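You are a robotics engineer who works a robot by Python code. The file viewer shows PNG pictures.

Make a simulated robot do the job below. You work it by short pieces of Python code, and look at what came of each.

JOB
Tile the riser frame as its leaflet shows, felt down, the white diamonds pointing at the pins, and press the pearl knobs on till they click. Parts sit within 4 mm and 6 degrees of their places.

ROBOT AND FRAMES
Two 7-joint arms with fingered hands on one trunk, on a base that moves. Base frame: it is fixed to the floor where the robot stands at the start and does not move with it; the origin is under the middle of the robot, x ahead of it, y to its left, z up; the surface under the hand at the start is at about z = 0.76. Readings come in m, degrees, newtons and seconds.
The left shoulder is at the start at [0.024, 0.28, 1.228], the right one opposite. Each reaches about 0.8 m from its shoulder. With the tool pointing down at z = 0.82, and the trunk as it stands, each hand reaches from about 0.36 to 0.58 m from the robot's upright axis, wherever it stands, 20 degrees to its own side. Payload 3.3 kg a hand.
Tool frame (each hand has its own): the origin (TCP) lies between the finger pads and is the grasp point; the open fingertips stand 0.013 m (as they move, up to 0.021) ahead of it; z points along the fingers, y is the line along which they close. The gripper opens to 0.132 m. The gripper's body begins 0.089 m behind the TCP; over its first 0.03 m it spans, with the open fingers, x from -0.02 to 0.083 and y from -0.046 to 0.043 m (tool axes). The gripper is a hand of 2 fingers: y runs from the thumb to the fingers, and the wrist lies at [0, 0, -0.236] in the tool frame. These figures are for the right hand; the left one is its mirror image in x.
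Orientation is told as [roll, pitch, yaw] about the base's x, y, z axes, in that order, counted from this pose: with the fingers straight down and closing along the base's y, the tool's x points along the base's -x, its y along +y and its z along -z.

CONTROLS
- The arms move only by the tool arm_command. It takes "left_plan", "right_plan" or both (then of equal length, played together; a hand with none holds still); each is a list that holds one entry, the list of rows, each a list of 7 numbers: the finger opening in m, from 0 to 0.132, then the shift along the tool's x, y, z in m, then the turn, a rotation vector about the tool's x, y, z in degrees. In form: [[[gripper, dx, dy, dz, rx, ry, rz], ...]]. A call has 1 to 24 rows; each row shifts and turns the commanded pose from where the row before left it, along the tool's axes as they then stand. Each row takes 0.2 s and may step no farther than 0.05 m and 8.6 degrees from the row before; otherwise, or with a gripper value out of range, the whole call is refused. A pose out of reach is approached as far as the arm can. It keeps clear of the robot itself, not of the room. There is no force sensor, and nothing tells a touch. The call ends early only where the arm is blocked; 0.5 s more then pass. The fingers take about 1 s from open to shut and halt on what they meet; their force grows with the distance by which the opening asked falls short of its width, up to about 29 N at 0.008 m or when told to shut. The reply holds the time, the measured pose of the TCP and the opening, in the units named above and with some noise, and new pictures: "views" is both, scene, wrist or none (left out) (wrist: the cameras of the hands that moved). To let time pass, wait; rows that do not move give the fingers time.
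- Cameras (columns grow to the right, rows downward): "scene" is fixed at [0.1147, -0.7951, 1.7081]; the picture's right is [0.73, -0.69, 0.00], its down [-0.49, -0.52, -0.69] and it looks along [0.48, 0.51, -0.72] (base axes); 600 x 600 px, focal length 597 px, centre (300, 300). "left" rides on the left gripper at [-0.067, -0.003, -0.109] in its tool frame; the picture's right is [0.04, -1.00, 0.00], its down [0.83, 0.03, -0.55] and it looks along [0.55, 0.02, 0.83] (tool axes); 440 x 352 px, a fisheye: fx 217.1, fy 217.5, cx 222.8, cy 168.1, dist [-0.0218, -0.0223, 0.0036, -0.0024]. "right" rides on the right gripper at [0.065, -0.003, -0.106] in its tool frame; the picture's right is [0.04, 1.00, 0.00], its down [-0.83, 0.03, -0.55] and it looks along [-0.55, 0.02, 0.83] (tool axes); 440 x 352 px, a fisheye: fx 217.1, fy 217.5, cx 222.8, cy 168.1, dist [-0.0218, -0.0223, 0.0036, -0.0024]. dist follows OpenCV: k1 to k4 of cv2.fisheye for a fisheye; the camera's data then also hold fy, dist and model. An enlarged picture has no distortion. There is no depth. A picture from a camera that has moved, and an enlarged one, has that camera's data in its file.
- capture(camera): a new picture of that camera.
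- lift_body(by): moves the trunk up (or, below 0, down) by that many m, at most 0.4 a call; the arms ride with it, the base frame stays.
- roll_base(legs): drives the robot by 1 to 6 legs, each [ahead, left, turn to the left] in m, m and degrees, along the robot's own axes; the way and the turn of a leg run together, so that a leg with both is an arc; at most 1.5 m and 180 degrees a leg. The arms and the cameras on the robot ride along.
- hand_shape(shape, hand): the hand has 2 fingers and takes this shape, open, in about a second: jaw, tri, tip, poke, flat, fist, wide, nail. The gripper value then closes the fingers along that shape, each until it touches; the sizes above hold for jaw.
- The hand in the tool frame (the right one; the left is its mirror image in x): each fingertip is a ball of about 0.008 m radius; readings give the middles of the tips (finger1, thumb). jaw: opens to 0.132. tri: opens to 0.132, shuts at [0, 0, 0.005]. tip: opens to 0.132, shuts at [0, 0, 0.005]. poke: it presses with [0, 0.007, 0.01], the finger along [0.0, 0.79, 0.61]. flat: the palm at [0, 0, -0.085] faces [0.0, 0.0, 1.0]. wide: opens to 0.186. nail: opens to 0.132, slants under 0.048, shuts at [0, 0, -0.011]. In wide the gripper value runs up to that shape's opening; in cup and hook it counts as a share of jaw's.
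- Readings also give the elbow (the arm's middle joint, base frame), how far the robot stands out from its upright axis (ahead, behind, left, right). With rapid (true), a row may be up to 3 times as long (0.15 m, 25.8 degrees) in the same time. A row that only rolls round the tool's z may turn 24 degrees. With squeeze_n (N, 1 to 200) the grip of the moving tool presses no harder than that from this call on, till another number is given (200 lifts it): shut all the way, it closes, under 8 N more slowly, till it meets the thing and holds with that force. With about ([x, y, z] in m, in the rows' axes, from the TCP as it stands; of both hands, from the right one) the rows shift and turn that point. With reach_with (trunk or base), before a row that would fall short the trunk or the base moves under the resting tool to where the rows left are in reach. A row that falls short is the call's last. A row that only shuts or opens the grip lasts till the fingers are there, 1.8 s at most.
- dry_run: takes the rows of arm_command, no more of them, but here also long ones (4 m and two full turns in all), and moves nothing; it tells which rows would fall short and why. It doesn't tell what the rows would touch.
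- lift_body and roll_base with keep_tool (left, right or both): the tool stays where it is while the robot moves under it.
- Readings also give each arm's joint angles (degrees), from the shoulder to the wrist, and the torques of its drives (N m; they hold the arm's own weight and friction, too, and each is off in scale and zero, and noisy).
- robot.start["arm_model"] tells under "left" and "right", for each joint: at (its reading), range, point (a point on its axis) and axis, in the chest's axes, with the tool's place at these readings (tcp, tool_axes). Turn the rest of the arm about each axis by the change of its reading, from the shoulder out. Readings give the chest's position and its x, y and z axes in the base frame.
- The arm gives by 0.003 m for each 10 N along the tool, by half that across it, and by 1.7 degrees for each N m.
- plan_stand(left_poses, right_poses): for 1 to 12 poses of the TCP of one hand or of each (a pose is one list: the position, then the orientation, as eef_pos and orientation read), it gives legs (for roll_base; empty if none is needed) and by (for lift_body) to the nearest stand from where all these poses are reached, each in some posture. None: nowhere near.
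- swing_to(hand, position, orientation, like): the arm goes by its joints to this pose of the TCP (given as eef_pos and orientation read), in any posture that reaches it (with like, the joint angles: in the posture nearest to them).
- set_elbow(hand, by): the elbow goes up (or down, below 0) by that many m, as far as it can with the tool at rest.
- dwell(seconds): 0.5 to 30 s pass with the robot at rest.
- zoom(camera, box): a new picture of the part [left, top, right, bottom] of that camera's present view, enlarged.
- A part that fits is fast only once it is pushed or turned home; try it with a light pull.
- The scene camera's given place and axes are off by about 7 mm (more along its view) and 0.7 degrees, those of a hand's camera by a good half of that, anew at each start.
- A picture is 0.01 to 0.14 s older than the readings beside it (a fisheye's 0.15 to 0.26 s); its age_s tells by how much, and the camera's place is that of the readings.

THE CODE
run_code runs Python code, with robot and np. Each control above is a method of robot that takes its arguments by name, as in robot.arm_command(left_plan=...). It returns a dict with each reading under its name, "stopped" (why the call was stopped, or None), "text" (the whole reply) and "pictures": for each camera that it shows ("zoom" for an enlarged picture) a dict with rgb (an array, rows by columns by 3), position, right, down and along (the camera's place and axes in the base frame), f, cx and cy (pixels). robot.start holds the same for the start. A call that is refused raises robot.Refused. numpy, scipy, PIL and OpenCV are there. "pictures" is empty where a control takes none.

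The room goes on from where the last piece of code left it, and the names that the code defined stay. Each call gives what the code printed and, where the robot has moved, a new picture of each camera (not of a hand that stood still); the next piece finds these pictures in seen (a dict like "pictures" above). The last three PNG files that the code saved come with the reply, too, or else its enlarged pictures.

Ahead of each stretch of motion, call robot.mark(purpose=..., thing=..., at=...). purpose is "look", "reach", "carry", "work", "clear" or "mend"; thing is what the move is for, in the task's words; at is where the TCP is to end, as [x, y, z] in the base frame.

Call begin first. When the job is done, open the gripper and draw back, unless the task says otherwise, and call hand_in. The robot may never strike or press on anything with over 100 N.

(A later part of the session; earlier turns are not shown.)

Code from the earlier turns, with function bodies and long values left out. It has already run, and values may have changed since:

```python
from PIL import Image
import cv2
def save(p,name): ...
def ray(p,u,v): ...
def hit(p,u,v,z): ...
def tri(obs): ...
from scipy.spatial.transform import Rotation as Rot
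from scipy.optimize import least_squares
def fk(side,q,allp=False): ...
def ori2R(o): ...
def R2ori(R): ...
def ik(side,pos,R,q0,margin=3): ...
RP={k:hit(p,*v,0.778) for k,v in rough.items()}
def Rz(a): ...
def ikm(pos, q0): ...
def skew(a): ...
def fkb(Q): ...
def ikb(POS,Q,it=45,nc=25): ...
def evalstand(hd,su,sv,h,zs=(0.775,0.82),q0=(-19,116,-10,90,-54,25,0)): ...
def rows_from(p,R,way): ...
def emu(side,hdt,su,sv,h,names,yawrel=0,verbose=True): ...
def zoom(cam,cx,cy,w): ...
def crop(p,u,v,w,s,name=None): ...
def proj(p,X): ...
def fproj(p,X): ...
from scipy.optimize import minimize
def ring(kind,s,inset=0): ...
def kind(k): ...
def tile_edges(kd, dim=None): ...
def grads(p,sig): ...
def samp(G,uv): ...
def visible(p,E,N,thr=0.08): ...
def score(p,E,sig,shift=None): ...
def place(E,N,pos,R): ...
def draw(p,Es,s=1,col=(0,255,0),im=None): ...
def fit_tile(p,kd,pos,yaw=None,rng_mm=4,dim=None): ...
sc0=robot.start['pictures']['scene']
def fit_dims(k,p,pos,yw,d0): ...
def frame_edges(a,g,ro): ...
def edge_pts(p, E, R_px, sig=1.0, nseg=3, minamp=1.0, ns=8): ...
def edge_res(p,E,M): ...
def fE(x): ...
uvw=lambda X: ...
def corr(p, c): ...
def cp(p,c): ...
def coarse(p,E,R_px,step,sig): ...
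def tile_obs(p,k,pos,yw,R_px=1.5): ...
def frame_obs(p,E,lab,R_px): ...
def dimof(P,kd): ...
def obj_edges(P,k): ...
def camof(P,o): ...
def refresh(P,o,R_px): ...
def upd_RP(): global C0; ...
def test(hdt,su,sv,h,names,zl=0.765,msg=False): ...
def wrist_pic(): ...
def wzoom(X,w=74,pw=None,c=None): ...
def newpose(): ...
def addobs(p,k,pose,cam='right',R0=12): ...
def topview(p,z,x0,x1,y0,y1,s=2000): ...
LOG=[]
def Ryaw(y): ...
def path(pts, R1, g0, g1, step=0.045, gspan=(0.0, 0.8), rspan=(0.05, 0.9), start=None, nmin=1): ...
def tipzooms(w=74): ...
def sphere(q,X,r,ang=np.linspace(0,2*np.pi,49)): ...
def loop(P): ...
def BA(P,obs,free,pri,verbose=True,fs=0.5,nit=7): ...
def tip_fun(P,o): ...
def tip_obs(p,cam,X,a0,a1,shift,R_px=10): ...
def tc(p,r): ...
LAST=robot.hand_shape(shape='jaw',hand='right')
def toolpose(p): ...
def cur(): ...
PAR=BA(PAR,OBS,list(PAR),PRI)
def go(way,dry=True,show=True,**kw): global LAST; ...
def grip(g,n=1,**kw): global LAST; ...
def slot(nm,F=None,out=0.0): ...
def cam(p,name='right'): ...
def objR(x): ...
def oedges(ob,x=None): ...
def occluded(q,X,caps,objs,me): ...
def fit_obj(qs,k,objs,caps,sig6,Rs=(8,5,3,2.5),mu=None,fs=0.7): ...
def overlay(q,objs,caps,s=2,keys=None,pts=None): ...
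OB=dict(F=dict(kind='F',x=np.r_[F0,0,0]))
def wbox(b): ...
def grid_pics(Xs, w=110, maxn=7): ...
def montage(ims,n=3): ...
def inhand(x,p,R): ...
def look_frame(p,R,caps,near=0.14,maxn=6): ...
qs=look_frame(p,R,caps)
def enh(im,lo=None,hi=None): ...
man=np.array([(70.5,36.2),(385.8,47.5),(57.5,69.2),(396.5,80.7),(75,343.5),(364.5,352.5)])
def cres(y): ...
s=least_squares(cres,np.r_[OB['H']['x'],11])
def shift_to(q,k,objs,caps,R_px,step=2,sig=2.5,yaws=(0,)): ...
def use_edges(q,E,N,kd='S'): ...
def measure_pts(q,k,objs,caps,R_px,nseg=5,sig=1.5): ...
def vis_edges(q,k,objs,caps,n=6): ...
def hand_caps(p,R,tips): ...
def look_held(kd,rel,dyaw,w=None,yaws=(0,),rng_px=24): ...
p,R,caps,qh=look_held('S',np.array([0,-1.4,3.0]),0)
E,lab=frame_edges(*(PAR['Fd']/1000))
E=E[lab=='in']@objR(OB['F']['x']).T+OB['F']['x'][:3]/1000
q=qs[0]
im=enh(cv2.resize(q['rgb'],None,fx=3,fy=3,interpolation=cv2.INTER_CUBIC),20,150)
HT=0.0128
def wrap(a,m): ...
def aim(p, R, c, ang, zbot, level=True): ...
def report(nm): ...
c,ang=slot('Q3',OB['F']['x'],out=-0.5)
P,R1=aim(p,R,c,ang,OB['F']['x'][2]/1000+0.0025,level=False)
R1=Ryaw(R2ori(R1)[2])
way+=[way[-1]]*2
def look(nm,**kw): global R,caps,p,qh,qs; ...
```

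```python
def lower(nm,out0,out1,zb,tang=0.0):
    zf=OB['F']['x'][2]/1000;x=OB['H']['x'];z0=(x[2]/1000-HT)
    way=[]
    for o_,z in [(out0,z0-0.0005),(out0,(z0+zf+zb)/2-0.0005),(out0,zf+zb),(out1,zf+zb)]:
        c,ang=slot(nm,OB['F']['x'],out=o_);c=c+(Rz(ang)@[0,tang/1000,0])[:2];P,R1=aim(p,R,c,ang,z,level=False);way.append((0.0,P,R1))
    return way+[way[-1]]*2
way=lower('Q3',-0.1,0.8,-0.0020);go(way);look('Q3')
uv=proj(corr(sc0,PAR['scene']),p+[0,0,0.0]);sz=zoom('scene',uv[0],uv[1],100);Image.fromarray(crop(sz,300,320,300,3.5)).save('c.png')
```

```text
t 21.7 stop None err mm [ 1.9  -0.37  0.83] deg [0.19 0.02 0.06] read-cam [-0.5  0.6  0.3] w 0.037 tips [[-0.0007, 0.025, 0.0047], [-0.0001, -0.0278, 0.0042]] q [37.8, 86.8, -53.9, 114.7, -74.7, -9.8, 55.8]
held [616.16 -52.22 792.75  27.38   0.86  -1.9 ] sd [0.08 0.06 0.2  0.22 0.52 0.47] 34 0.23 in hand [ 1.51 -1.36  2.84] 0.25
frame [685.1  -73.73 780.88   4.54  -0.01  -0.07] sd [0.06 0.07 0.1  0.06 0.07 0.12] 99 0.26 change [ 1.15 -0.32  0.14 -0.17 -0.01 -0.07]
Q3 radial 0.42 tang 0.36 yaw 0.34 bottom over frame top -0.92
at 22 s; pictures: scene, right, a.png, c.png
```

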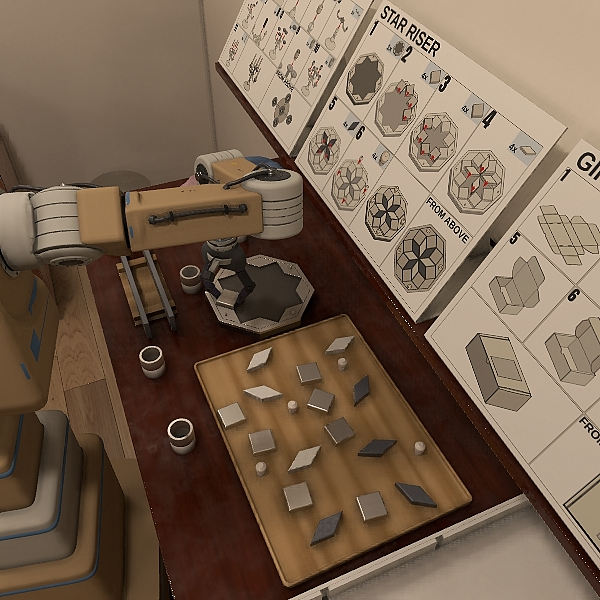

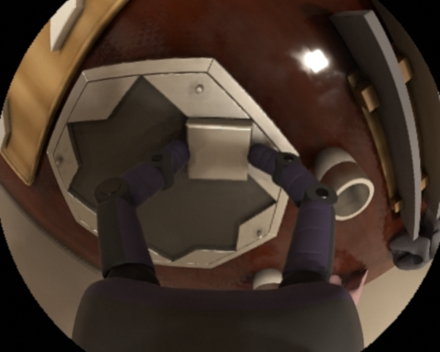

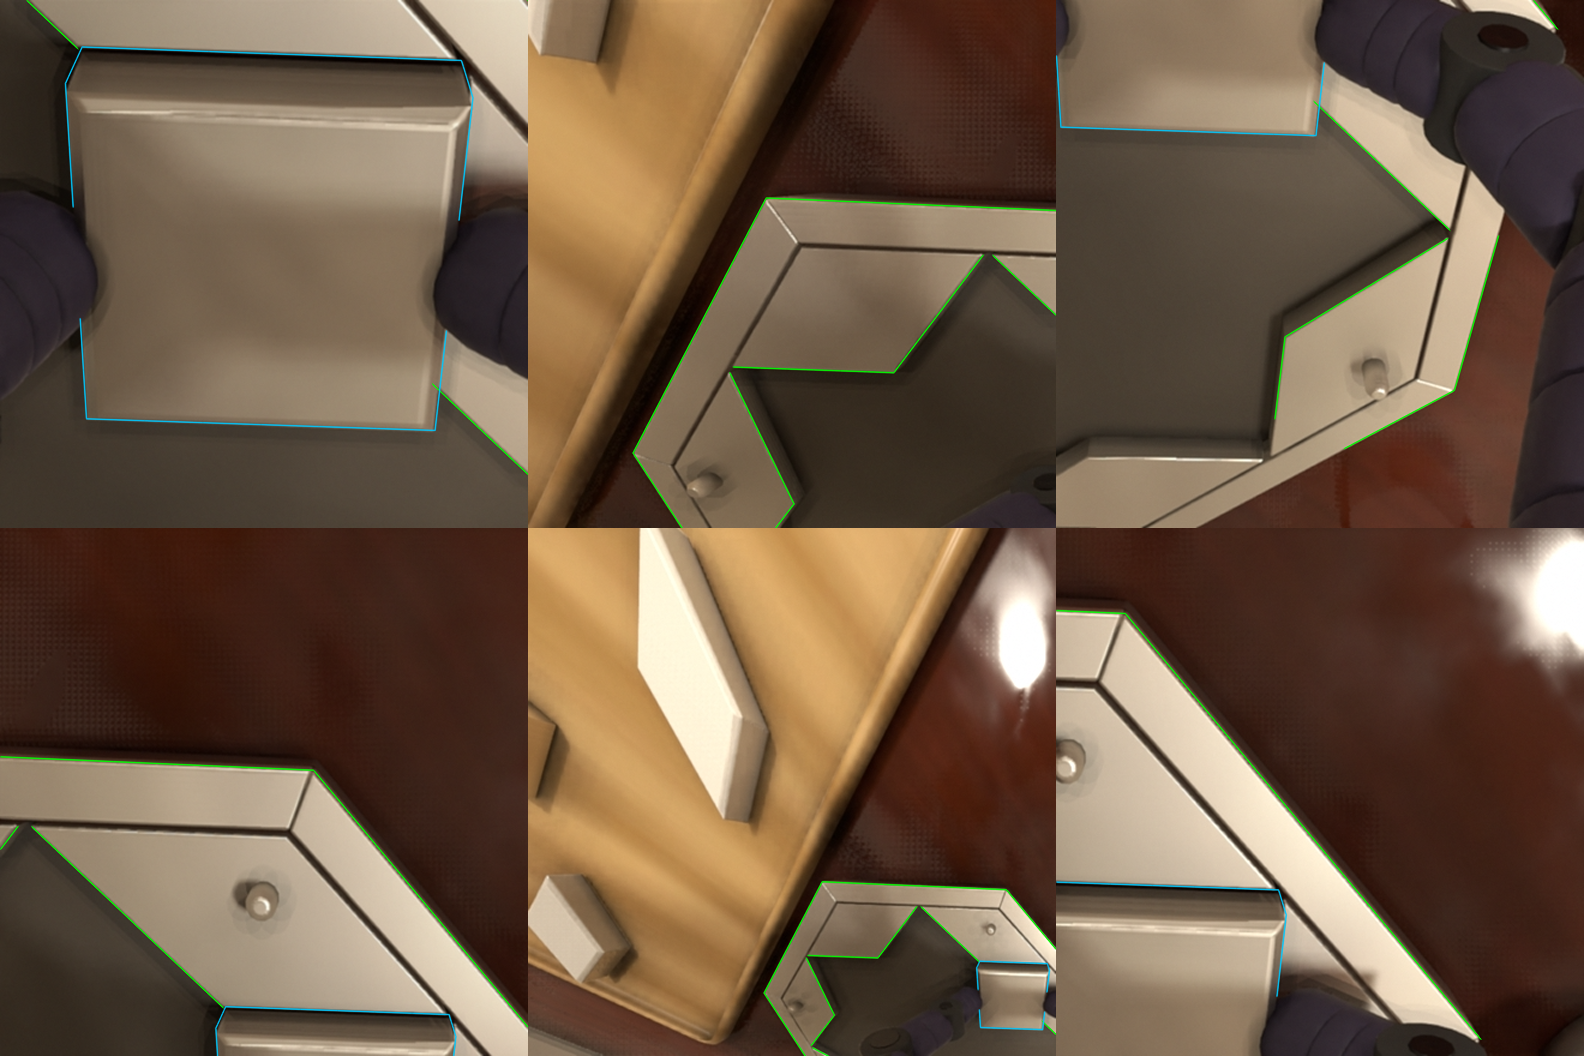

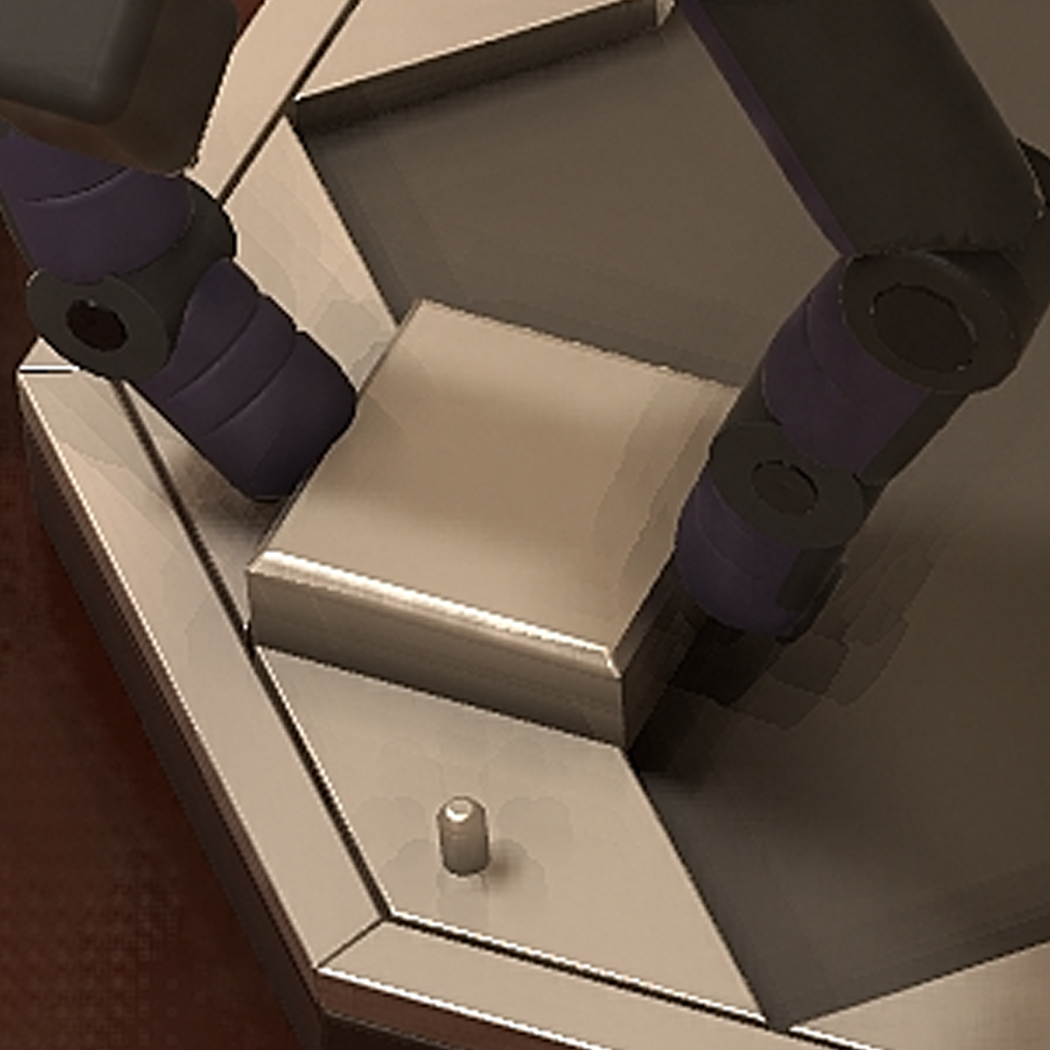

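```python
def set_held(p,R,kd,rel,dyaw,tilt=(0,0)):
    OB['H']=dict(kind=kd,x=np.r_[p*1000+R@rel,R2ori(R)[2]+dyaw,tilt],rel=np.array(rel),dyaw=dyaw)
set_held(p,R,'S',[0.59,-1.29,3.23],0.13);report('Q3')
c,ang=slot('Q3',OB['F']['x'],out=1.0);P,R1=aim(p,R,c,ang,OB['F']['x'][2]/1000-0.0021,level=False);print((P-p)*1000)
go([(0.0,P,R1)]*2)
robot.mark(purpose='clear',thing='square tile 1',at=[float(P[0]),float(P[1]),0.82])
grip(0.048)
def look_placed(k,nm,kd,p,R,caps,w=None,out=0.5,rng_px=16):
    c,ang=slot(nm,OB['F']['x'],out=out);zt_=OB['F']['x'][2]+HT*1000-6.0
    if k not in OB: OB[k]=dict(kind=kd,x=np.r_[c*1000,zt_,ang-(45 if kd=='S' else 0),0,0],slot=nm)
    OB[k]['skip']=[2,3];OB[k]['ek']='D'
    q=cam(wzoom(OB[k]['x'][:3]/1000,w or (90 if kd=='S' else 130)))
    shift_to(q,k,OB,caps,rng_px);fit_obj([q],k,OB,caps,[3,3,1.0,3,1.,1.],Rs=(7,5,3.5,3));rep_placed(k);return q
def rep_placed(k):
    ob=OB[k];x=ob['x'];c,ang=slot(ob['slot'],OB['F']['x']);e=Rz(ang).T@np.r_[x[:2]-c*1000,0]
    print(k,ob['slot'],'radial %.2f tang %.2f yaw %.2f top over frame %.2f tilt %.1f %.1f'%(e[0],e[1],wrap(x[3]+(45 if ob['kind']=='S' else 0)-ang,90 if ob['kind']=='S' else 180),x[2]-OB['F']['x'][2],x[4],x[5]),ob.get('n'),round(ob.get('med',0),2))
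del OB['H'];p,R=cur();caps=hand_caps(p,R,LAST['right_fingertips'])
c,ang=slot('Q3',OB['F']['x'],out=0.5);OB['S1']=dict(kind='S',x=np.r_[c*1000,OB['F']['x'][2]+6.8,ang-45,0,0],slot='Q3',skip=[2,3])
qs=look_frame(p,R,caps);q=look_placed('S1','Q3','S',p,R,caps)
Image.fromarray(overlay(q,OB,caps,2.5)).save('a.png')
uv=proj(corr(sc0,PAR['scene']),p+[0,0,0.0]);sz=zoom('scene',uv[0],uv[1],100);Image.fromarray(crop(sz,300,320,300,3.5)).save('c.png')
```

```text
Q3 radial -0.01 tang 0.10 yaw 0.22 bottom over frame top -1.32
[-0.9264  0.4026 -0.7798]
t 22.5 stop None err mm [-0.18  1.06  0.48] deg [ 0.08 -0.06  0.24] read-cam [-1.5 -0.3 -0.3] w 0.0375 tips [[-0.0007, 0.025, 0.0047], [0.0002, -0.028, 0.0053]] q [37.7, 86.7, -53.9, 114.9, -74.7, -9.9, 56.1]
grip t 23.8 None w 0.0455 [[-0.0001, 0.0283, 0.0048], [0.0001, -0.0331, 0.0051]]
frame [685.06 -72.48 781.04   4.61   0.01  -0.04] sd [0.06 0.07 0.11 0.06 0.07 0.12] 103 0.24 change [-0.03  1.25  0.16  0.07  0.01 -0.04]
S1 Q3 radial -1.65 tang -0.31 yaw 0.42 top over frame 5.21 tilt -1.1 -0.0 40 0.12
at 24 s; pictures: scene, right, a.png, c.png
```

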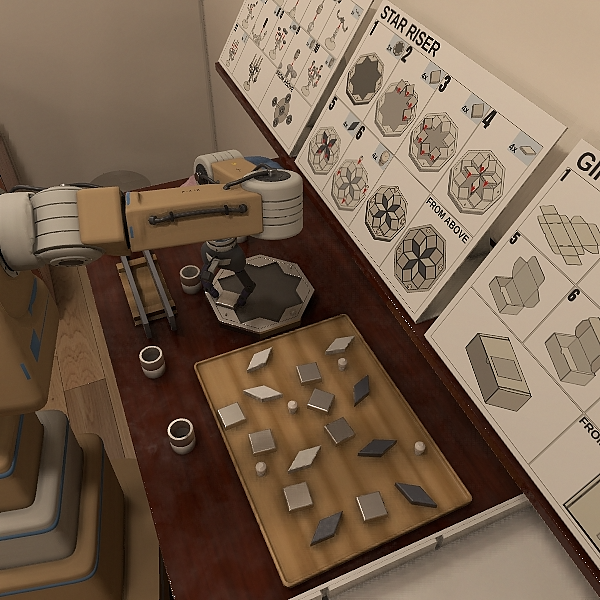

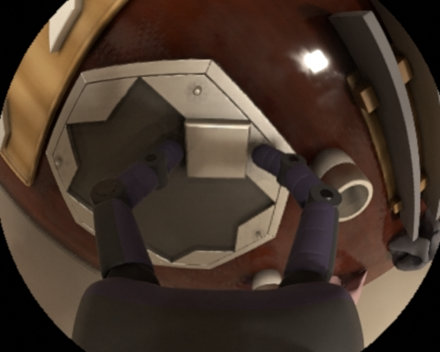

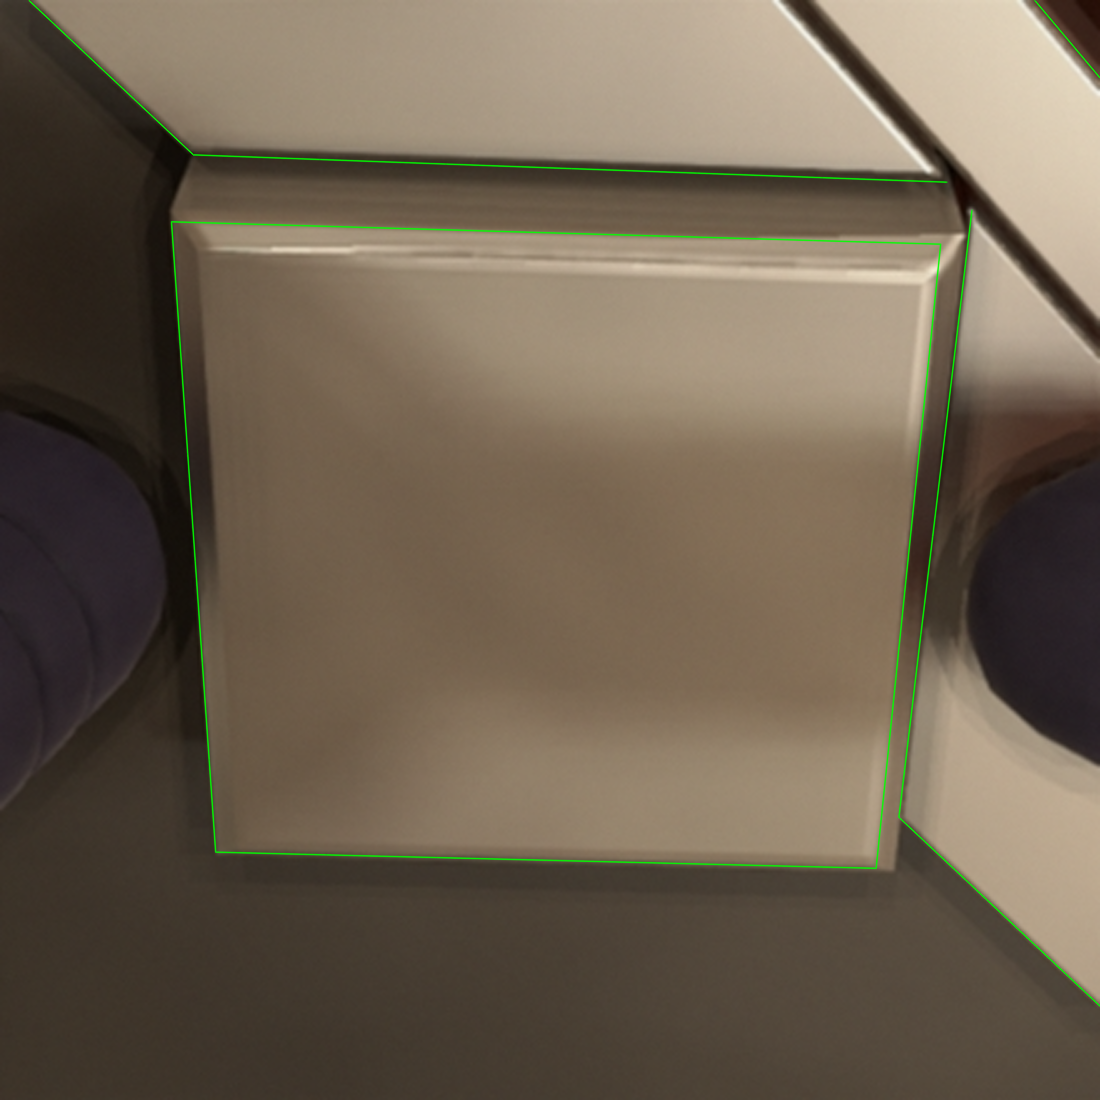

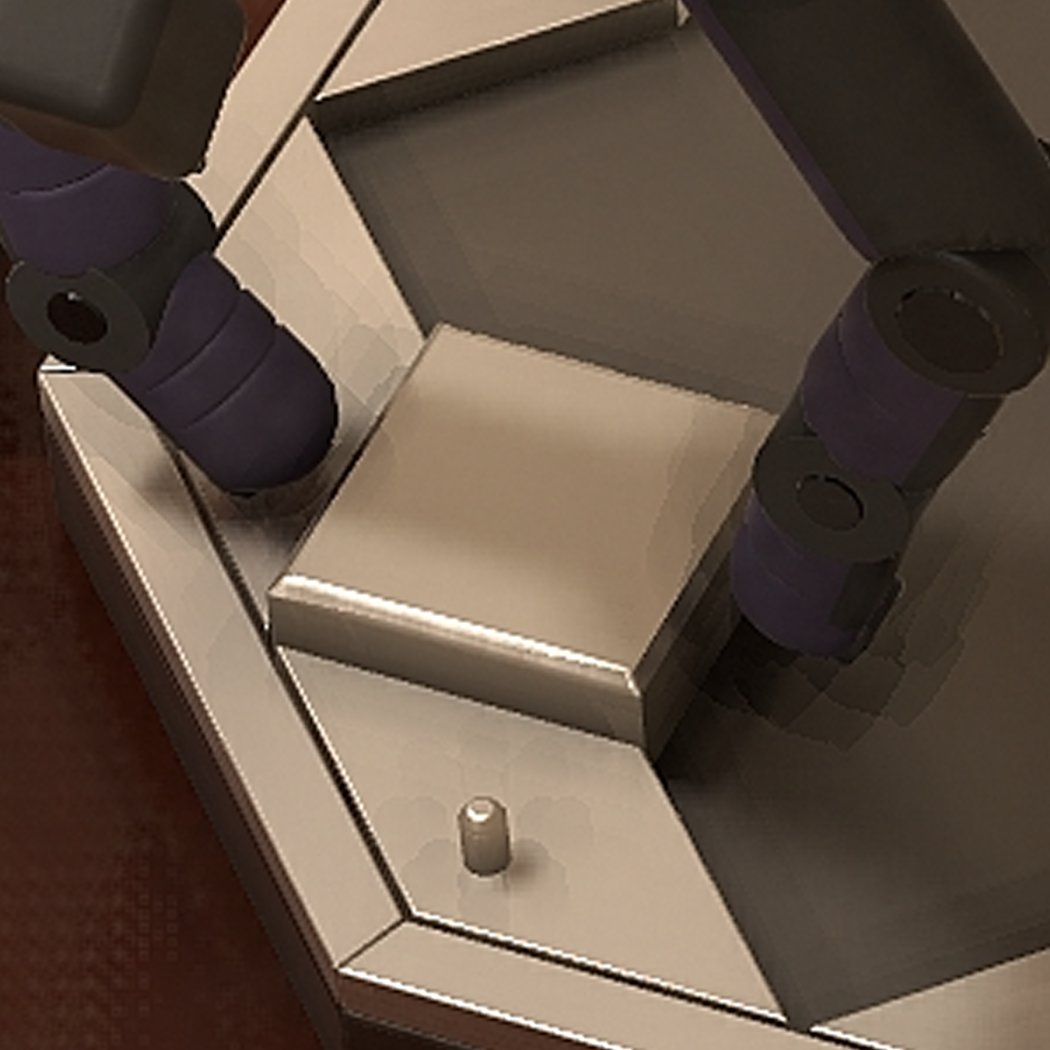

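```python
man=np.array([(171,217),(965,234),(216,853),(894,871)])/2.5
def cres(y):
    h=0.04106/2;X=np.array([[-h,-h,-0.0015],[-h,h,-0.0015],[h,-h,-0.0015],[h,h,-0.0015]])
    return (proj(q,X@objR(np.r_[y,0,0]).T+y[:3]/1000)-man).ravel()
s=least_squares(cres,np.r_[OB['S1']['x'][:3],27.]);print(s.x.round(2),s.fun.round(1));xs=OB['S1']['x'].copy();OB['S1']['x']=np.r_[s.x,0,0];rep_placed('S1')
PAR['dS']=np.array([41.06,11.3,1.5,1.5]);PAR['dD']=np.array([40.75,11.3,1.5,1.5])
def both_rings(q,k,objs,caps,n=4):
    ob=objs[k];E,N=oedges(ob);t=np.arange(len(E))%4
    v=q['position']-E.mean(1);v/=np.linalg.norm(v,axis=1)[:,None];d=np.einsum('eij,ej->ei',N,v)
    E=E[(t==0)|((t==1)&(d[:,0]>0.1))]
    tt=np.linspace(0,1,n+1);Pp=E[:,None,0]+tt[None,:,None]*(E[:,None,1]-E[:,None,0]);S=np.stack([Pp[:,:-1],Pp[:,1:]],2).reshape(-1,2,3)
    S=S[~occluded(q,S.mean(1),caps,objs,k)];uv=proj(q,S.mean(1));h,w=q['rgb'].shape[:2]
    return S[(uv[:,0]>5)&(uv[:,1]>5)&(uv[:,0]<w-5)&(uv[:,1]<h-5)]
def seat_fit(qs,k,caps,rng=2.0,zs=0.15,yaws=(-1.5,0,1.5)):
    ob=OB[k];x0=ob['x'].copy();x0[4:]=0;ob['x']=x0.copy();SS=[(q,both_rings(q,k,OB,caps)) for q in qs];SS=[(q,S) for q,S in SS if len(S)>2]
    if not SS: print(k,'not seen');return
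    def sc(d,sg):
        Rr=Rz(d[2]);c=x0[:3]/1000
        return sum(score(q,(S-c)@Rr.T+c+[d[0]/1000,d[1]/1000,0],sg)*len(S) for q,S in SS)
    g=np.arange(-rng,rng+.01,0.25);b=sorted([(sc((a,b_,y),1.5),a,b_,y) for a in g for b_ in g for y in yaws],reverse=True)[:4]
    r=min((minimize(lambda d:-sc(d,1.5),np.array(t[1:]),method='Nelder-Mead',options=dict(initial_simplex=np.array(t[1:])+np.r_[np.zeros((1,3)),np.diag([.15,.15,.5])],xatol=.02,fatol=1e-3)) for t in b),key=lambda r:r.fun)
    ob['x']=x0+[r.x[0],r.x[1],0,r.x[2],0,0];fit_obj([q for q,S in SS],k,OB,caps,[.5,.5,zs,1,.05,.05],Rs=(3.5,3))
SEAT=6.8
OB['S1']['x']=np.r_[xs[:2],OB['F']['x'][2]+SEAT,xs[3],0,0];seat_fit([q],'S1',caps);rep_placed('S1')
Image.fromarray(overlay(q,OB,caps,2.5)).save('a.png')
```

```text
[616.52 -51.03 789.58  27.58] [-0.3 -1.3 -0.4  0.8  0.9  0.7 -0.1 -0.2]
S1 Q3 radial 0.19 tang 0.65 yaw 0.47 top over frame 8.54 tilt 0.0 0.0 40 0.12
S1 Q3 radial -0.88 tang 0.05 yaw 0.35 top over frame 6.77 tilt 0.0 0.0 30 0.14
at 24 s; pictures: a.png
```

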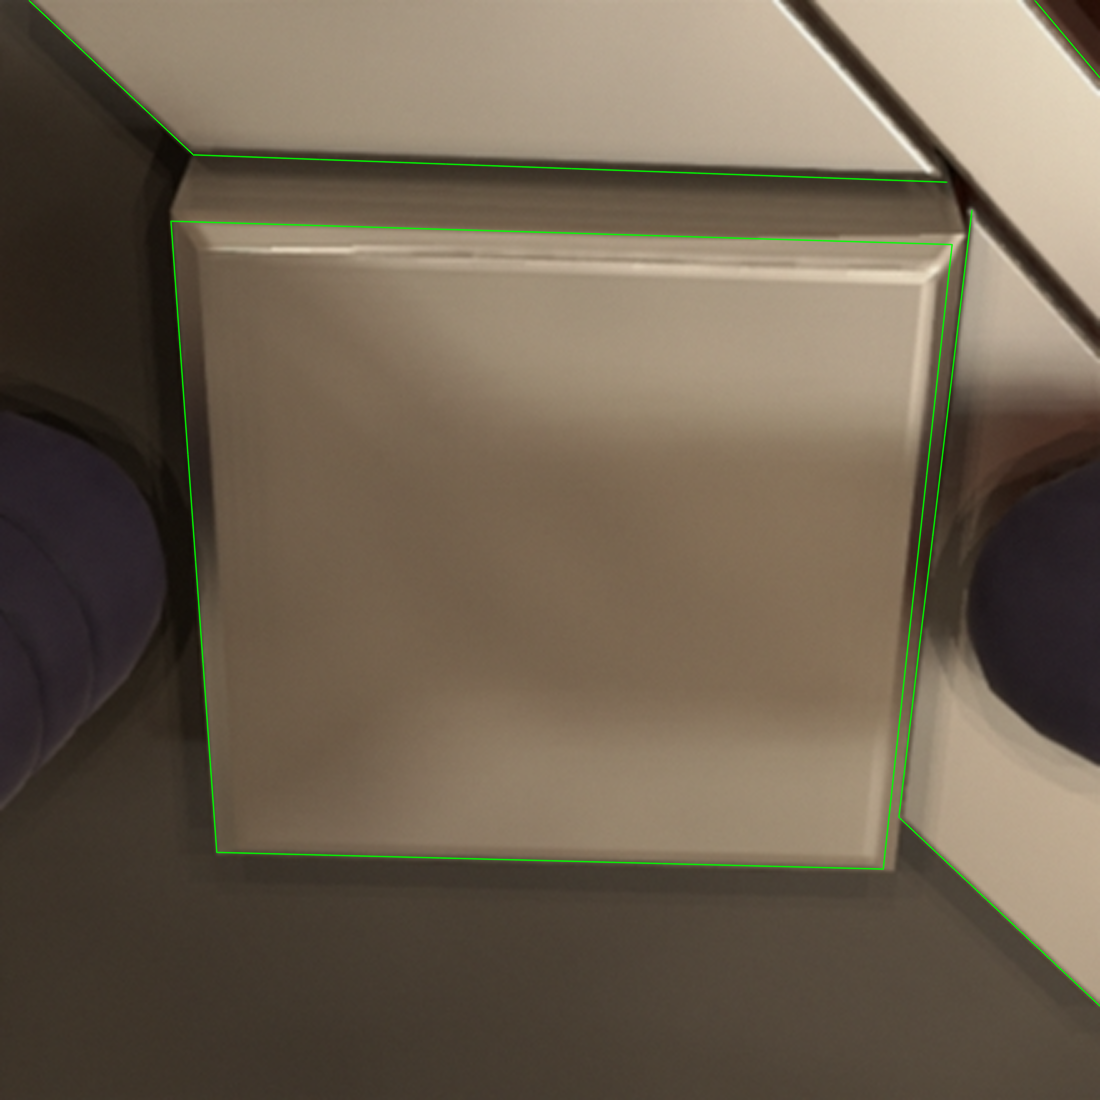

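```python
def scene_on_frame(caps=(),w=112):
    # scene close-up of the frame, its camera shifted so that the frame lies where OB['F'] is
    F=OB['F']['x'].copy();uv=proj(cam(sc0,'scene'),F[:3]/1000);q=cam(zoom('scene',round(uv[0]),round(uv[1]),w),'scene')
    O2=dict(OB);O2['F']=dict(kind='F',x=np.r_[F[:4],0,0]);shift_to(q,'F',O2,caps,10,step=1,sig=1.5)
    fit_obj([q],'F',O2,caps,[10,10,.01,2,.01,.01],Rs=(4,2.5,2));G_=O2['F']['x'];Rr=Rz(F[3]-G_[3])
    q2=dict(q);q2['position']=F[:3]/1000+Rr@(q['position']-G_[:3]/1000)
    for a in('right','down','along'): q2[a]=Rr@q[a]
    q2['F']=G_;return q2
qsn=scene_on_frame(caps);print(qsn['F'])
szc=cam(sz,'scene');szc.update({k:qsn[k] for k in('position','right','down','along')})
ms=np.array([(271,596),(640,697),(443,323)])/3.5+[150,170]
def cres(y):
    h=0.04106/2;X=np.array([[-h,-h,-0.0015],[-h,h,-0.0015],[h,-h,-0.0015],[h,h,-0.0015]])@objR(y).T+y[:3]/1000
    return np.r_[(proj(q,X)-man).ravel()*0.5,(proj(szc,X[[1,0,3]])-ms).ravel()]
s=least_squares(cres,np.r_[OB['S1']['x']]);print(s.x.round(2),s.fun.round(1));OB['S1']['x']=s.x;rep_placed('S1')
im=cv2.resize(szc['rgb'],None,fx=3.5,fy=3.5,interpolation=cv2.INTER_CUBIC);E,N=oedges(OB['S1']);draw(szc,E[visible(szc,E,N)],3.5,im=im);draw(szc,vis_edges(szc,'F',OB,caps),3.5,(0,200,255),im)
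Image.fromarray(im[600:1650,520:1570]).save('a.png')
```

```text
[684.3408 -71.2516 781.0399   4.6905   0.0006  -0.0006]
[616.51 -51.04 789.74  27.36  -0.27  -0.04] [-0.1 -0.6  0.1  0.7  0.   0.6 -0.3  0.2 -0.4 -0.   0.5  0.1 -0.7  0.9]
S1 Q3 radial 0.20 tang 0.66 yaw 0.25 top over frame 8.70 tilt -0.3 -0.0 30 0.14
at 24 s; pictures: a.png
```

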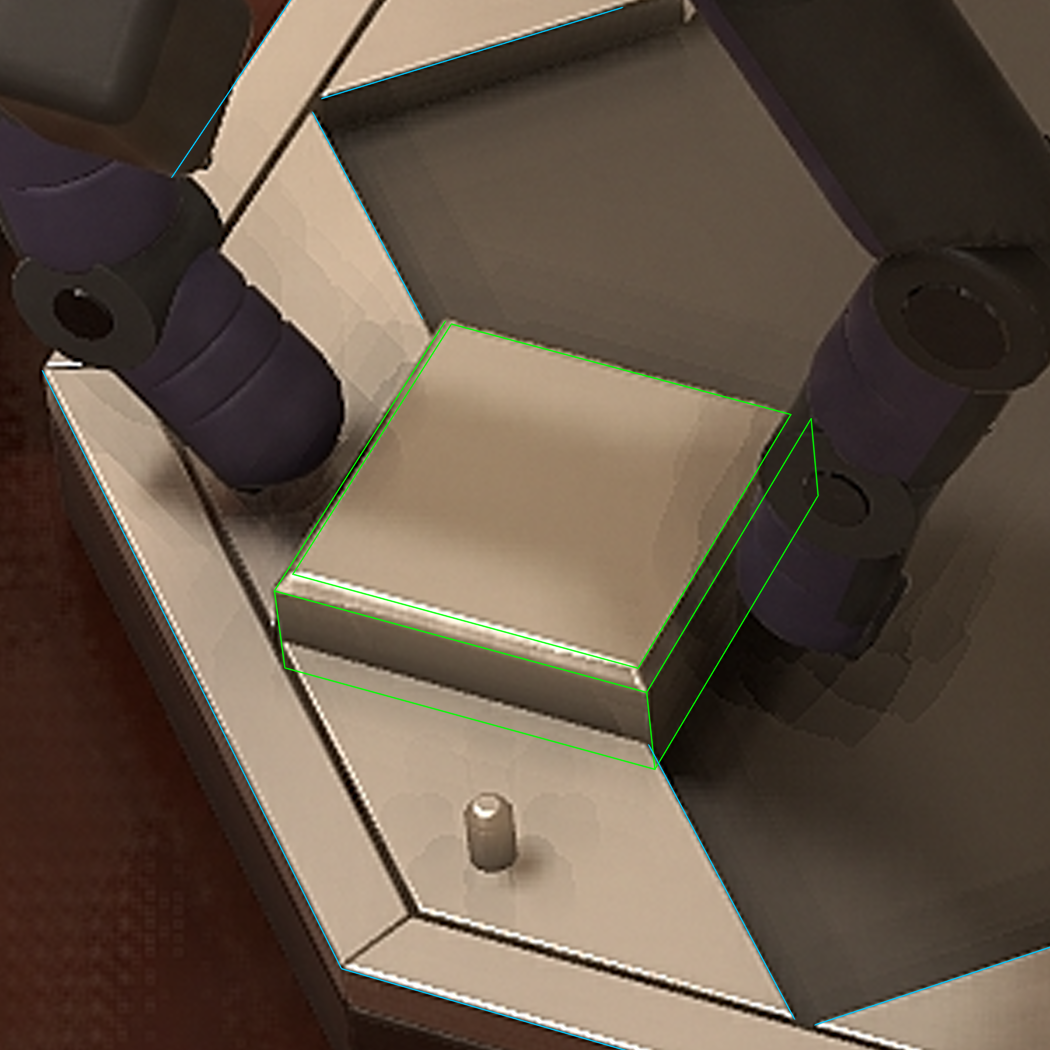

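```python
SEAT=8.6
def scene_tile(k):
    uv=proj(cam(sc0,'scene'),RP[k]);q=cam(zoom('scene',round(uv[0]),round(uv[1]),100),'scene')
    O2={k:dict(kind=kind(k),x=np.r_[PAR[k][:2],PAR['zt'][0],PAR[k][2],0,0])};p,R=cur();caps=hand_caps(p,R,LAST['right_fingertips'])
    fit_obj([q],k,O2,caps,[2,2,.01,2,.01,.01],Rs=(3,2));o=O2[k];print('scene',k,'shift',(o['x'][[0,1,3]]-PAR[k]).round(2),o['n'],round(o['med'],2))
    return o['n']>=15 and o['med']<0.7 and np.abs(o['x'][[0,1,3]]-PAR[k]).max()<1.5
ZREL=0.0030
def approach(k,yaw,g,name,via=None,zt=0.835,off=(0,0),gnow=None,lift=0.016):
    p,R=cur();R1=Ryaw(yaw);T=np.r_[RP[k][:2],RP[k][2]+ZREL]-R1@[off[0]/1000,off[1]/1000-0.0012,0]
    gnow=LAST['right_width']+0.002 if gnow is None else gnow
    robot.mark(purpose='reach',thing=name,at=[float(v) for v in T])
    s0=p+[0,0,lift];d=T-p;d[2]=0;u=d/np.linalg.norm(d)
    mid=[np.r_[(p+u*0.035)[:2],zt-0.008]]+([np.r_[via,zt]] if via is not None else [np.r_[(p+d/2)[:2],zt]])+[np.r_[(T-u*0.03)[:2],zt-0.01]]
    way=[(gnow,p+[0,0,lift*0.4],R),(gnow,s0,R)]+path(mid+[T+[0,0,0.018]],R1,gnow,g,start=(s0,R),step=0.045,gspan=(0.05,0.5),rspan=(0.03,0.92))
    way+=[(g,T+[0,0,0.010],R1),(g,T+[0,0,0.003],R1),(g,T,R1),(g,T,R1)]
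    if len(way)>24: print('too long',len(way));return False
    return go(way)
def look_pick(k,dyaw=None):
    global p,R,caps,qh
    p,R=cur();caps=hand_caps(p,R,LAST['right_fingertips']);kd=kind(k)
    dy=wrap(PAR[k][2]-R2ori(R)[2],90 if kd=='S' else 180)
    p,R,caps,qh=look_held(kd,R.T@(RP[k]-p)*1000,dy,rng_px=30);Image.fromarray(overlay(qh,OB,caps,2)).save('a.png')
if scene_tile('S3'):
    if approach('S3',PAR['S3'][2],0.052,'square tile 2',gnow=0.048,off=(0,0)): look_pick('S3')
qsn=scene_on_frame();print(qsn['F']);Image.fromarray(overlay(qsn,{k:OB[k] for k in OB if k!='H'},(),1.6)).save('b.png')
```

```text
scene S3 shift [-0.41 -0.82 -0.08] 32 0.25
t 27.2 stop None err mm [-3.    0.19  3.33] deg [-0.24  0.1  -0.15] read-cam [ 0.3 -0.7 -1.4] w 0.0514 tips [[-0.0005, 0.0339, 0.005], [-0.0001, -0.0345, 0.0049]] q [50.3, 134.6, -138.9, 124.4, -8.2, -6.6, -37.3]
held [ 448.36 -356.08  779.9    63.6     0.09    0.83] sd [0.05 0.08 0.16 0.16 0.53 0.41] 41 0.19 in hand [-0.32 -3.36  5.4 ] 0.28
[684.3842 -71.2403 781.0397   4.6277  -0.0001   0.0005]
at 27 s; pictures: scene, right, a.png, b.png
```

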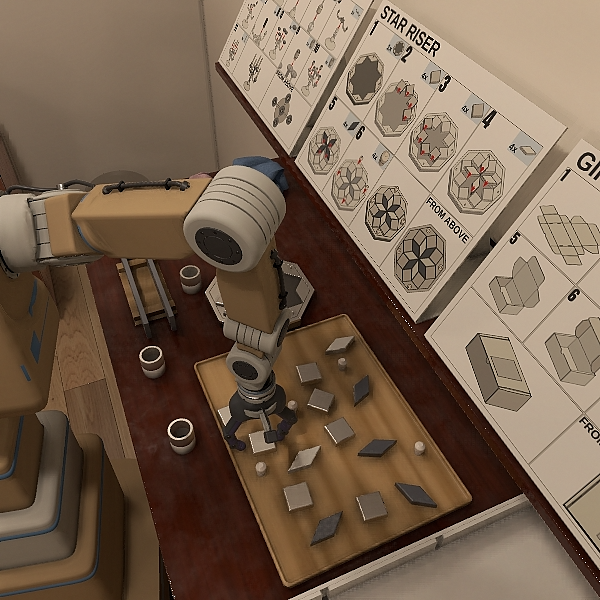

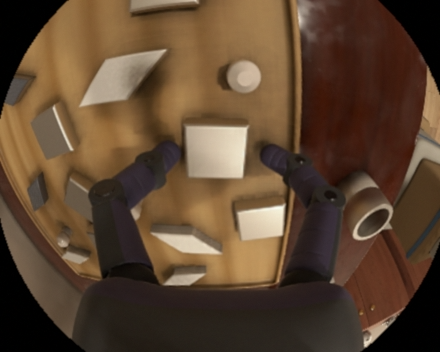

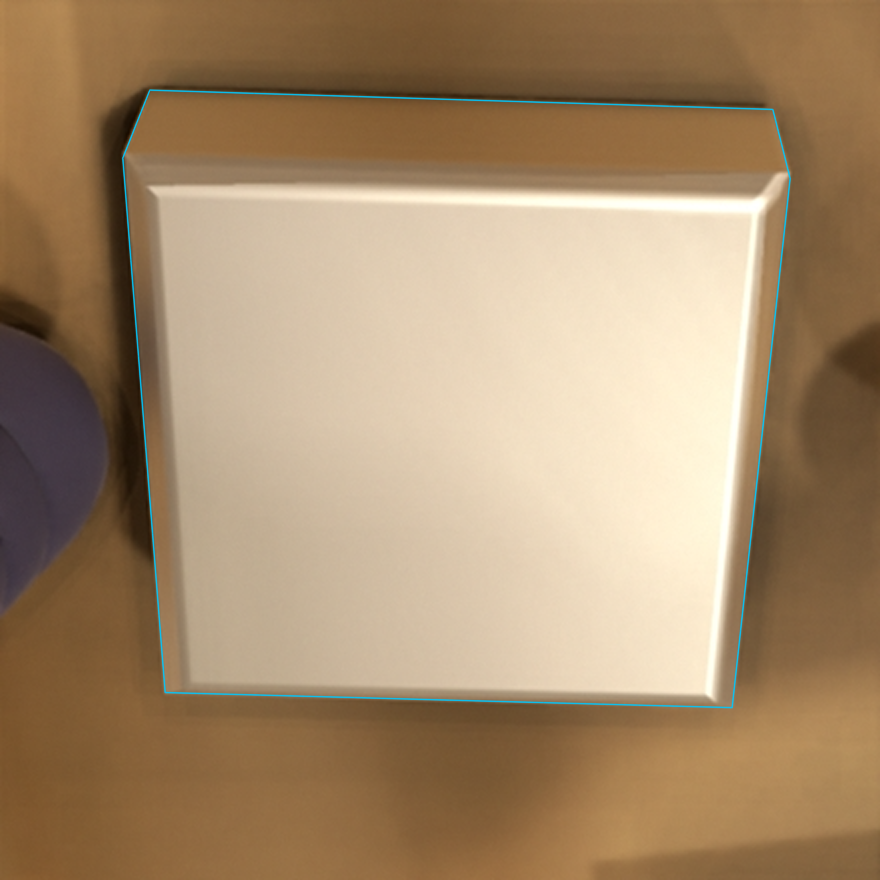

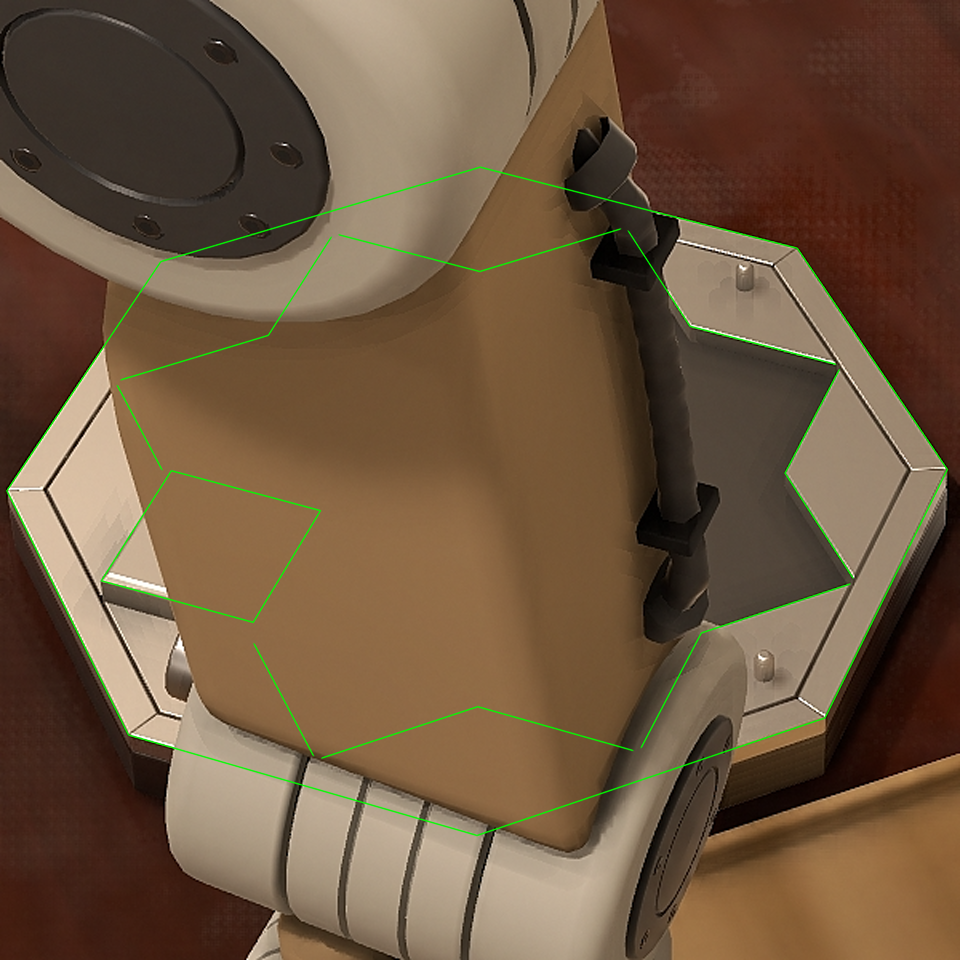

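```python
CMD=dict(p=p.copy(),R=Ryaw(R2ori(R)[2]),n=2)
def go(way,dry=True,show=True,far=False,**kw):
    # far: rows counted from the tracked commanded pose, else from the pose of the present pictures
    global LAST
    rows=rows_from(*((CMD['p'],CMD['R']) if far else cur()),way)
    if dry:
        t=robot.dry_run(right_plan=[rows])['text']
        if 'every row is in reach' not in t:
            print('NOT MOVED:',t);return False
    r=robot.arm_command(right_plan=[rows],**kw);LAST=r;LOG.append((way[-1],r,rows))
    p,R=cur();pc,Rc=CMD['p'].copy(),CMD['R'].copy();L=0
    for w in rows: pc=pc+Rc@w[1:4];Rc=Rc@Rot.from_rotvec(w[4:],degrees=True).as_matrix();L+=np.linalg.norm(w[1:4])
    dp=(p-pc)*1000;dr=Rot.from_matrix(R@Rc.T).as_rotvec(degrees=True)
    if r['stopped']: CMD.update(p=p,R=R,n=1)
    else:
        CMD['n']=min(CMD['n']+1,12);CMD['R']=Rot.from_rotvec(dr/CMD['n'],degrees=True).as_matrix()@Rc;CMD['p']=pc+dp/1000*(0.4 if L>0.1 else 0.2)
    if show: print('t',r['t'],'stop',r['stopped'],'meas-cmd mm',dp.round(1),'deg',dr.round(2),'w',r['right_width'],'tips',r['right_fingertips'],'q',r['right_joint angles'])
    return r['stopped'] is None
def close_on(g,want=(0,-1.4,3.1),dyaw_want=0.0,tol=(1.5,1.5,0.6),sq=8):
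    h=OB['H'];d=h['rel']-np.array(want);dy=h['dyaw']-dyaw_want
    if (np.abs(d)>tol).any() or abs(dy)>2:
        w=(g,p+R@d/1000,Rz(dy)@R)
        if not go([w]): return False
    grip(0.0,squeeze_n=sq);h['rel']=np.array(want,float);h['dyaw']=dyaw_want if ((np.abs(d)>tol).any() or abs(dy)>2) else h['dyaw']
    return True
def carry(nm,yaw,name,via=None,zt=0.838,out=-0.6,zb=0.0035,lift=0.02):
    p,R=CMD['p'],CMD['R'];h=OB['H'];R1=Ryaw(yaw);F=OB['F']['x'];c,ang=slot(nm,F,out=out)
    T=np.r_[c,F[2]/1000+zb+HT]-R1@h['rel']/1000
    robot.mark(purpose='carry',thing=name,at=[float(T[0]),float(T[1]),float(T[2]-0.006)])
    s0=p+[0,0,lift];d=T-p;d[2]=0;u=d/np.linalg.norm(d)
    mid=[np.r_[(p+u*0.025)[:2],zt-0.012]]+([np.r_[via,zt]] if via is not None else [np.r_[(p+d/2)[:2],zt]])+[np.r_[(T-u*0.025)[:2],max(zt-0.008,T[2]+0.022)]]
    way=[(0,p+[0,0,lift*0.35],R),(0,s0,R)]+path(mid+[T+[0,0,0.014]],R1,0,0,start=(s0,R),step=0.042,rspan=(0.05,0.92))
    way+=[(0,T+[0,0,0.005],R1),(0,T,R1),(0,T,R1),(0,T,R1)]
    if len(way)>24: print('too long',len(way));return False
    return go(way,far=True)
def look(nm,fit=True,rng_px=20,**kw):
    global p,R,caps,qh,qs
    h=OB['H']
    if fit: p,R,caps,qh=look_held(h['kind'],h['rel'],h['dyaw'],rng_px=rng_px)
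    else:
        p,R=cur();caps=hand_caps(p,R,LAST['right_fingertips']);set_held(p,R,h['kind'],h['rel'],h['dyaw'],h['x'][4:]);qh=cam(wzoom(OB['H']['x'][:3]/1000-[0,0,0.003],100 if h['kind']=='S' else 130))
    F0=OB['F']['x'].copy();qs=look_frame(p,R,caps,**kw);ride(F0);report(nm)
    Image.fromarray(montage([overlay(q,OB,caps,1.2) for q in [qh]+qs[:5]])).save('a.png')
def ride(F0):
    F=OB['F']['x']
    for k,ob in OB.items():
        if 'slot' in ob: ob['x']=np.r_[F[:3]+Rz(F[3]-F0[3])@(ob['x'][:3]-F0[:3]),ob['x'][3]+F[3]-F0[3],ob['x'][4:]]
if close_on(0.052):
    if carry('Q4',OB['F']['x'][3]+67.5,'square tile 2 to the riser frame',via=[0.565,-0.235]): look('Q4')
```

```text
t 27.8 stop None meas-cmd mm [ 0.2 -1.5 -2.2] deg [-0.2   0.19 -0.32] w 0.0514 tips [[-0.0005, 0.0339, 0.005], [-0.0001, -0.0345, 0.0049]] q [50.8, 134.0, -139.2, 123.6, -8.2, -6.5, -37.1]
grip t 29.1 None w 0.0366 [[0.0002, 0.0277, 0.0046], [0.0004, -0.0264, 0.0044]]
t 32.4 stop None meas-cmd mm [ 0.3 -0.3 -1.3] deg [-0.16  0.07 -0.07] w 0.0369 tips [[-0.0003, 0.0258, 0.0044], [0.0004, -0.0264, 0.0044]] q [19.1, 100.1, -49.2, 117.1, -57.8, -5.1, 5.2]
held [ 621.17 -104.3   797.12   72.19    0.31   -2.1 ] sd [0.08 0.11 0.33 0.28 0.65 0.73] 32 0.52 in hand [-0.53 -0.19  1.99] 0.15
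frame [683.95 -72.98 781.21   4.69  -0.04  -0.04] sd [0.07 0.06 0.15 0.05 0.11 0.09] 109 0.31 change [-1.12 -0.51  0.17  0.09 -0.04 -0.04]
Q4 radial -1.76 tang -1.21 yaw -0.00 bottom over frame top 3.11
at 32 s; pictures: scene, right, a.png
```

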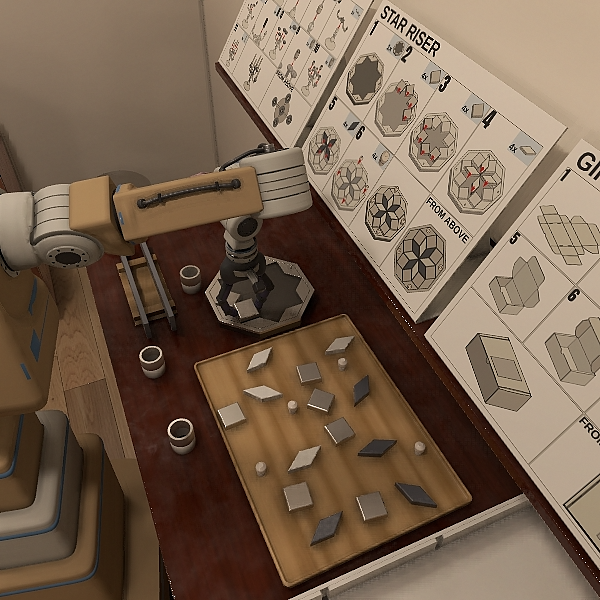

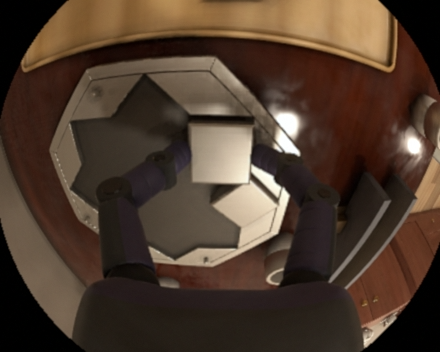

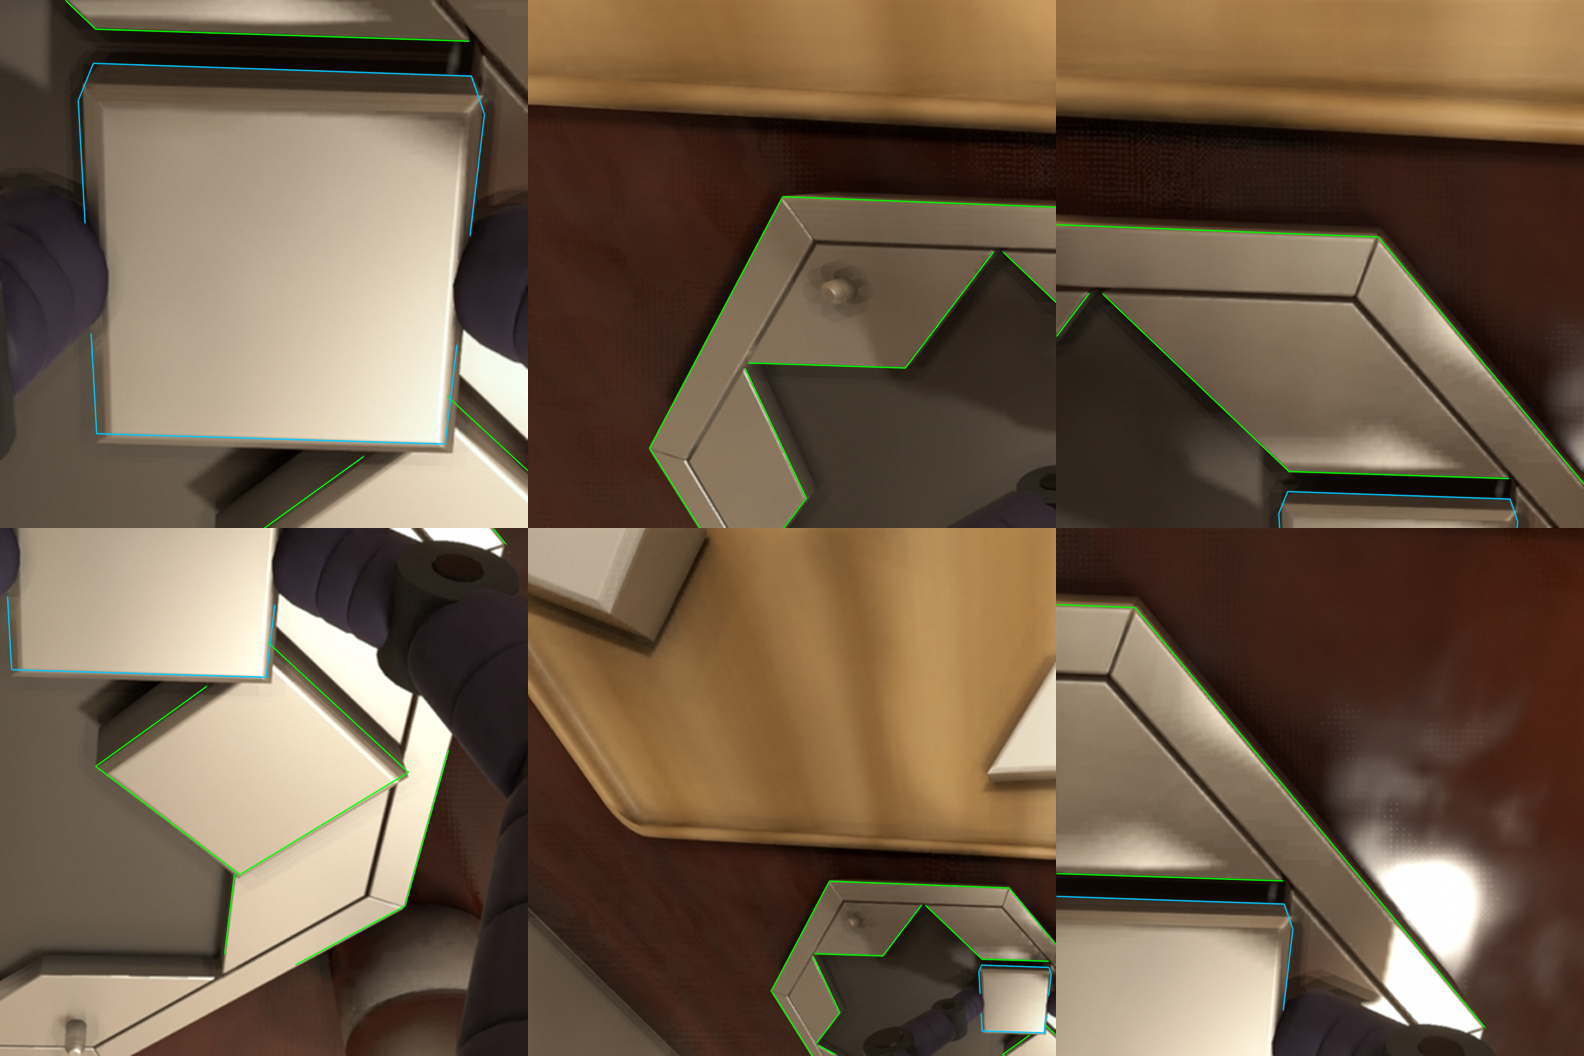

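```python
Image.fromarray(enh(cv2.resize(qh['rgb'],None,fx=2.5,fy=2.5,interpolation=cv2.INTER_CUBIC))).save('a.png')
uv=proj(corr(sc0,PAR['scene']),p+[0,0,0.0]);sz=zoom('scene',uv[0],uv[1],100);Image.fromarray(crop(sz,300,320,300,3.5)).save('c.png')
```

```text
at 32 s; pictures: a.png, c.png
```

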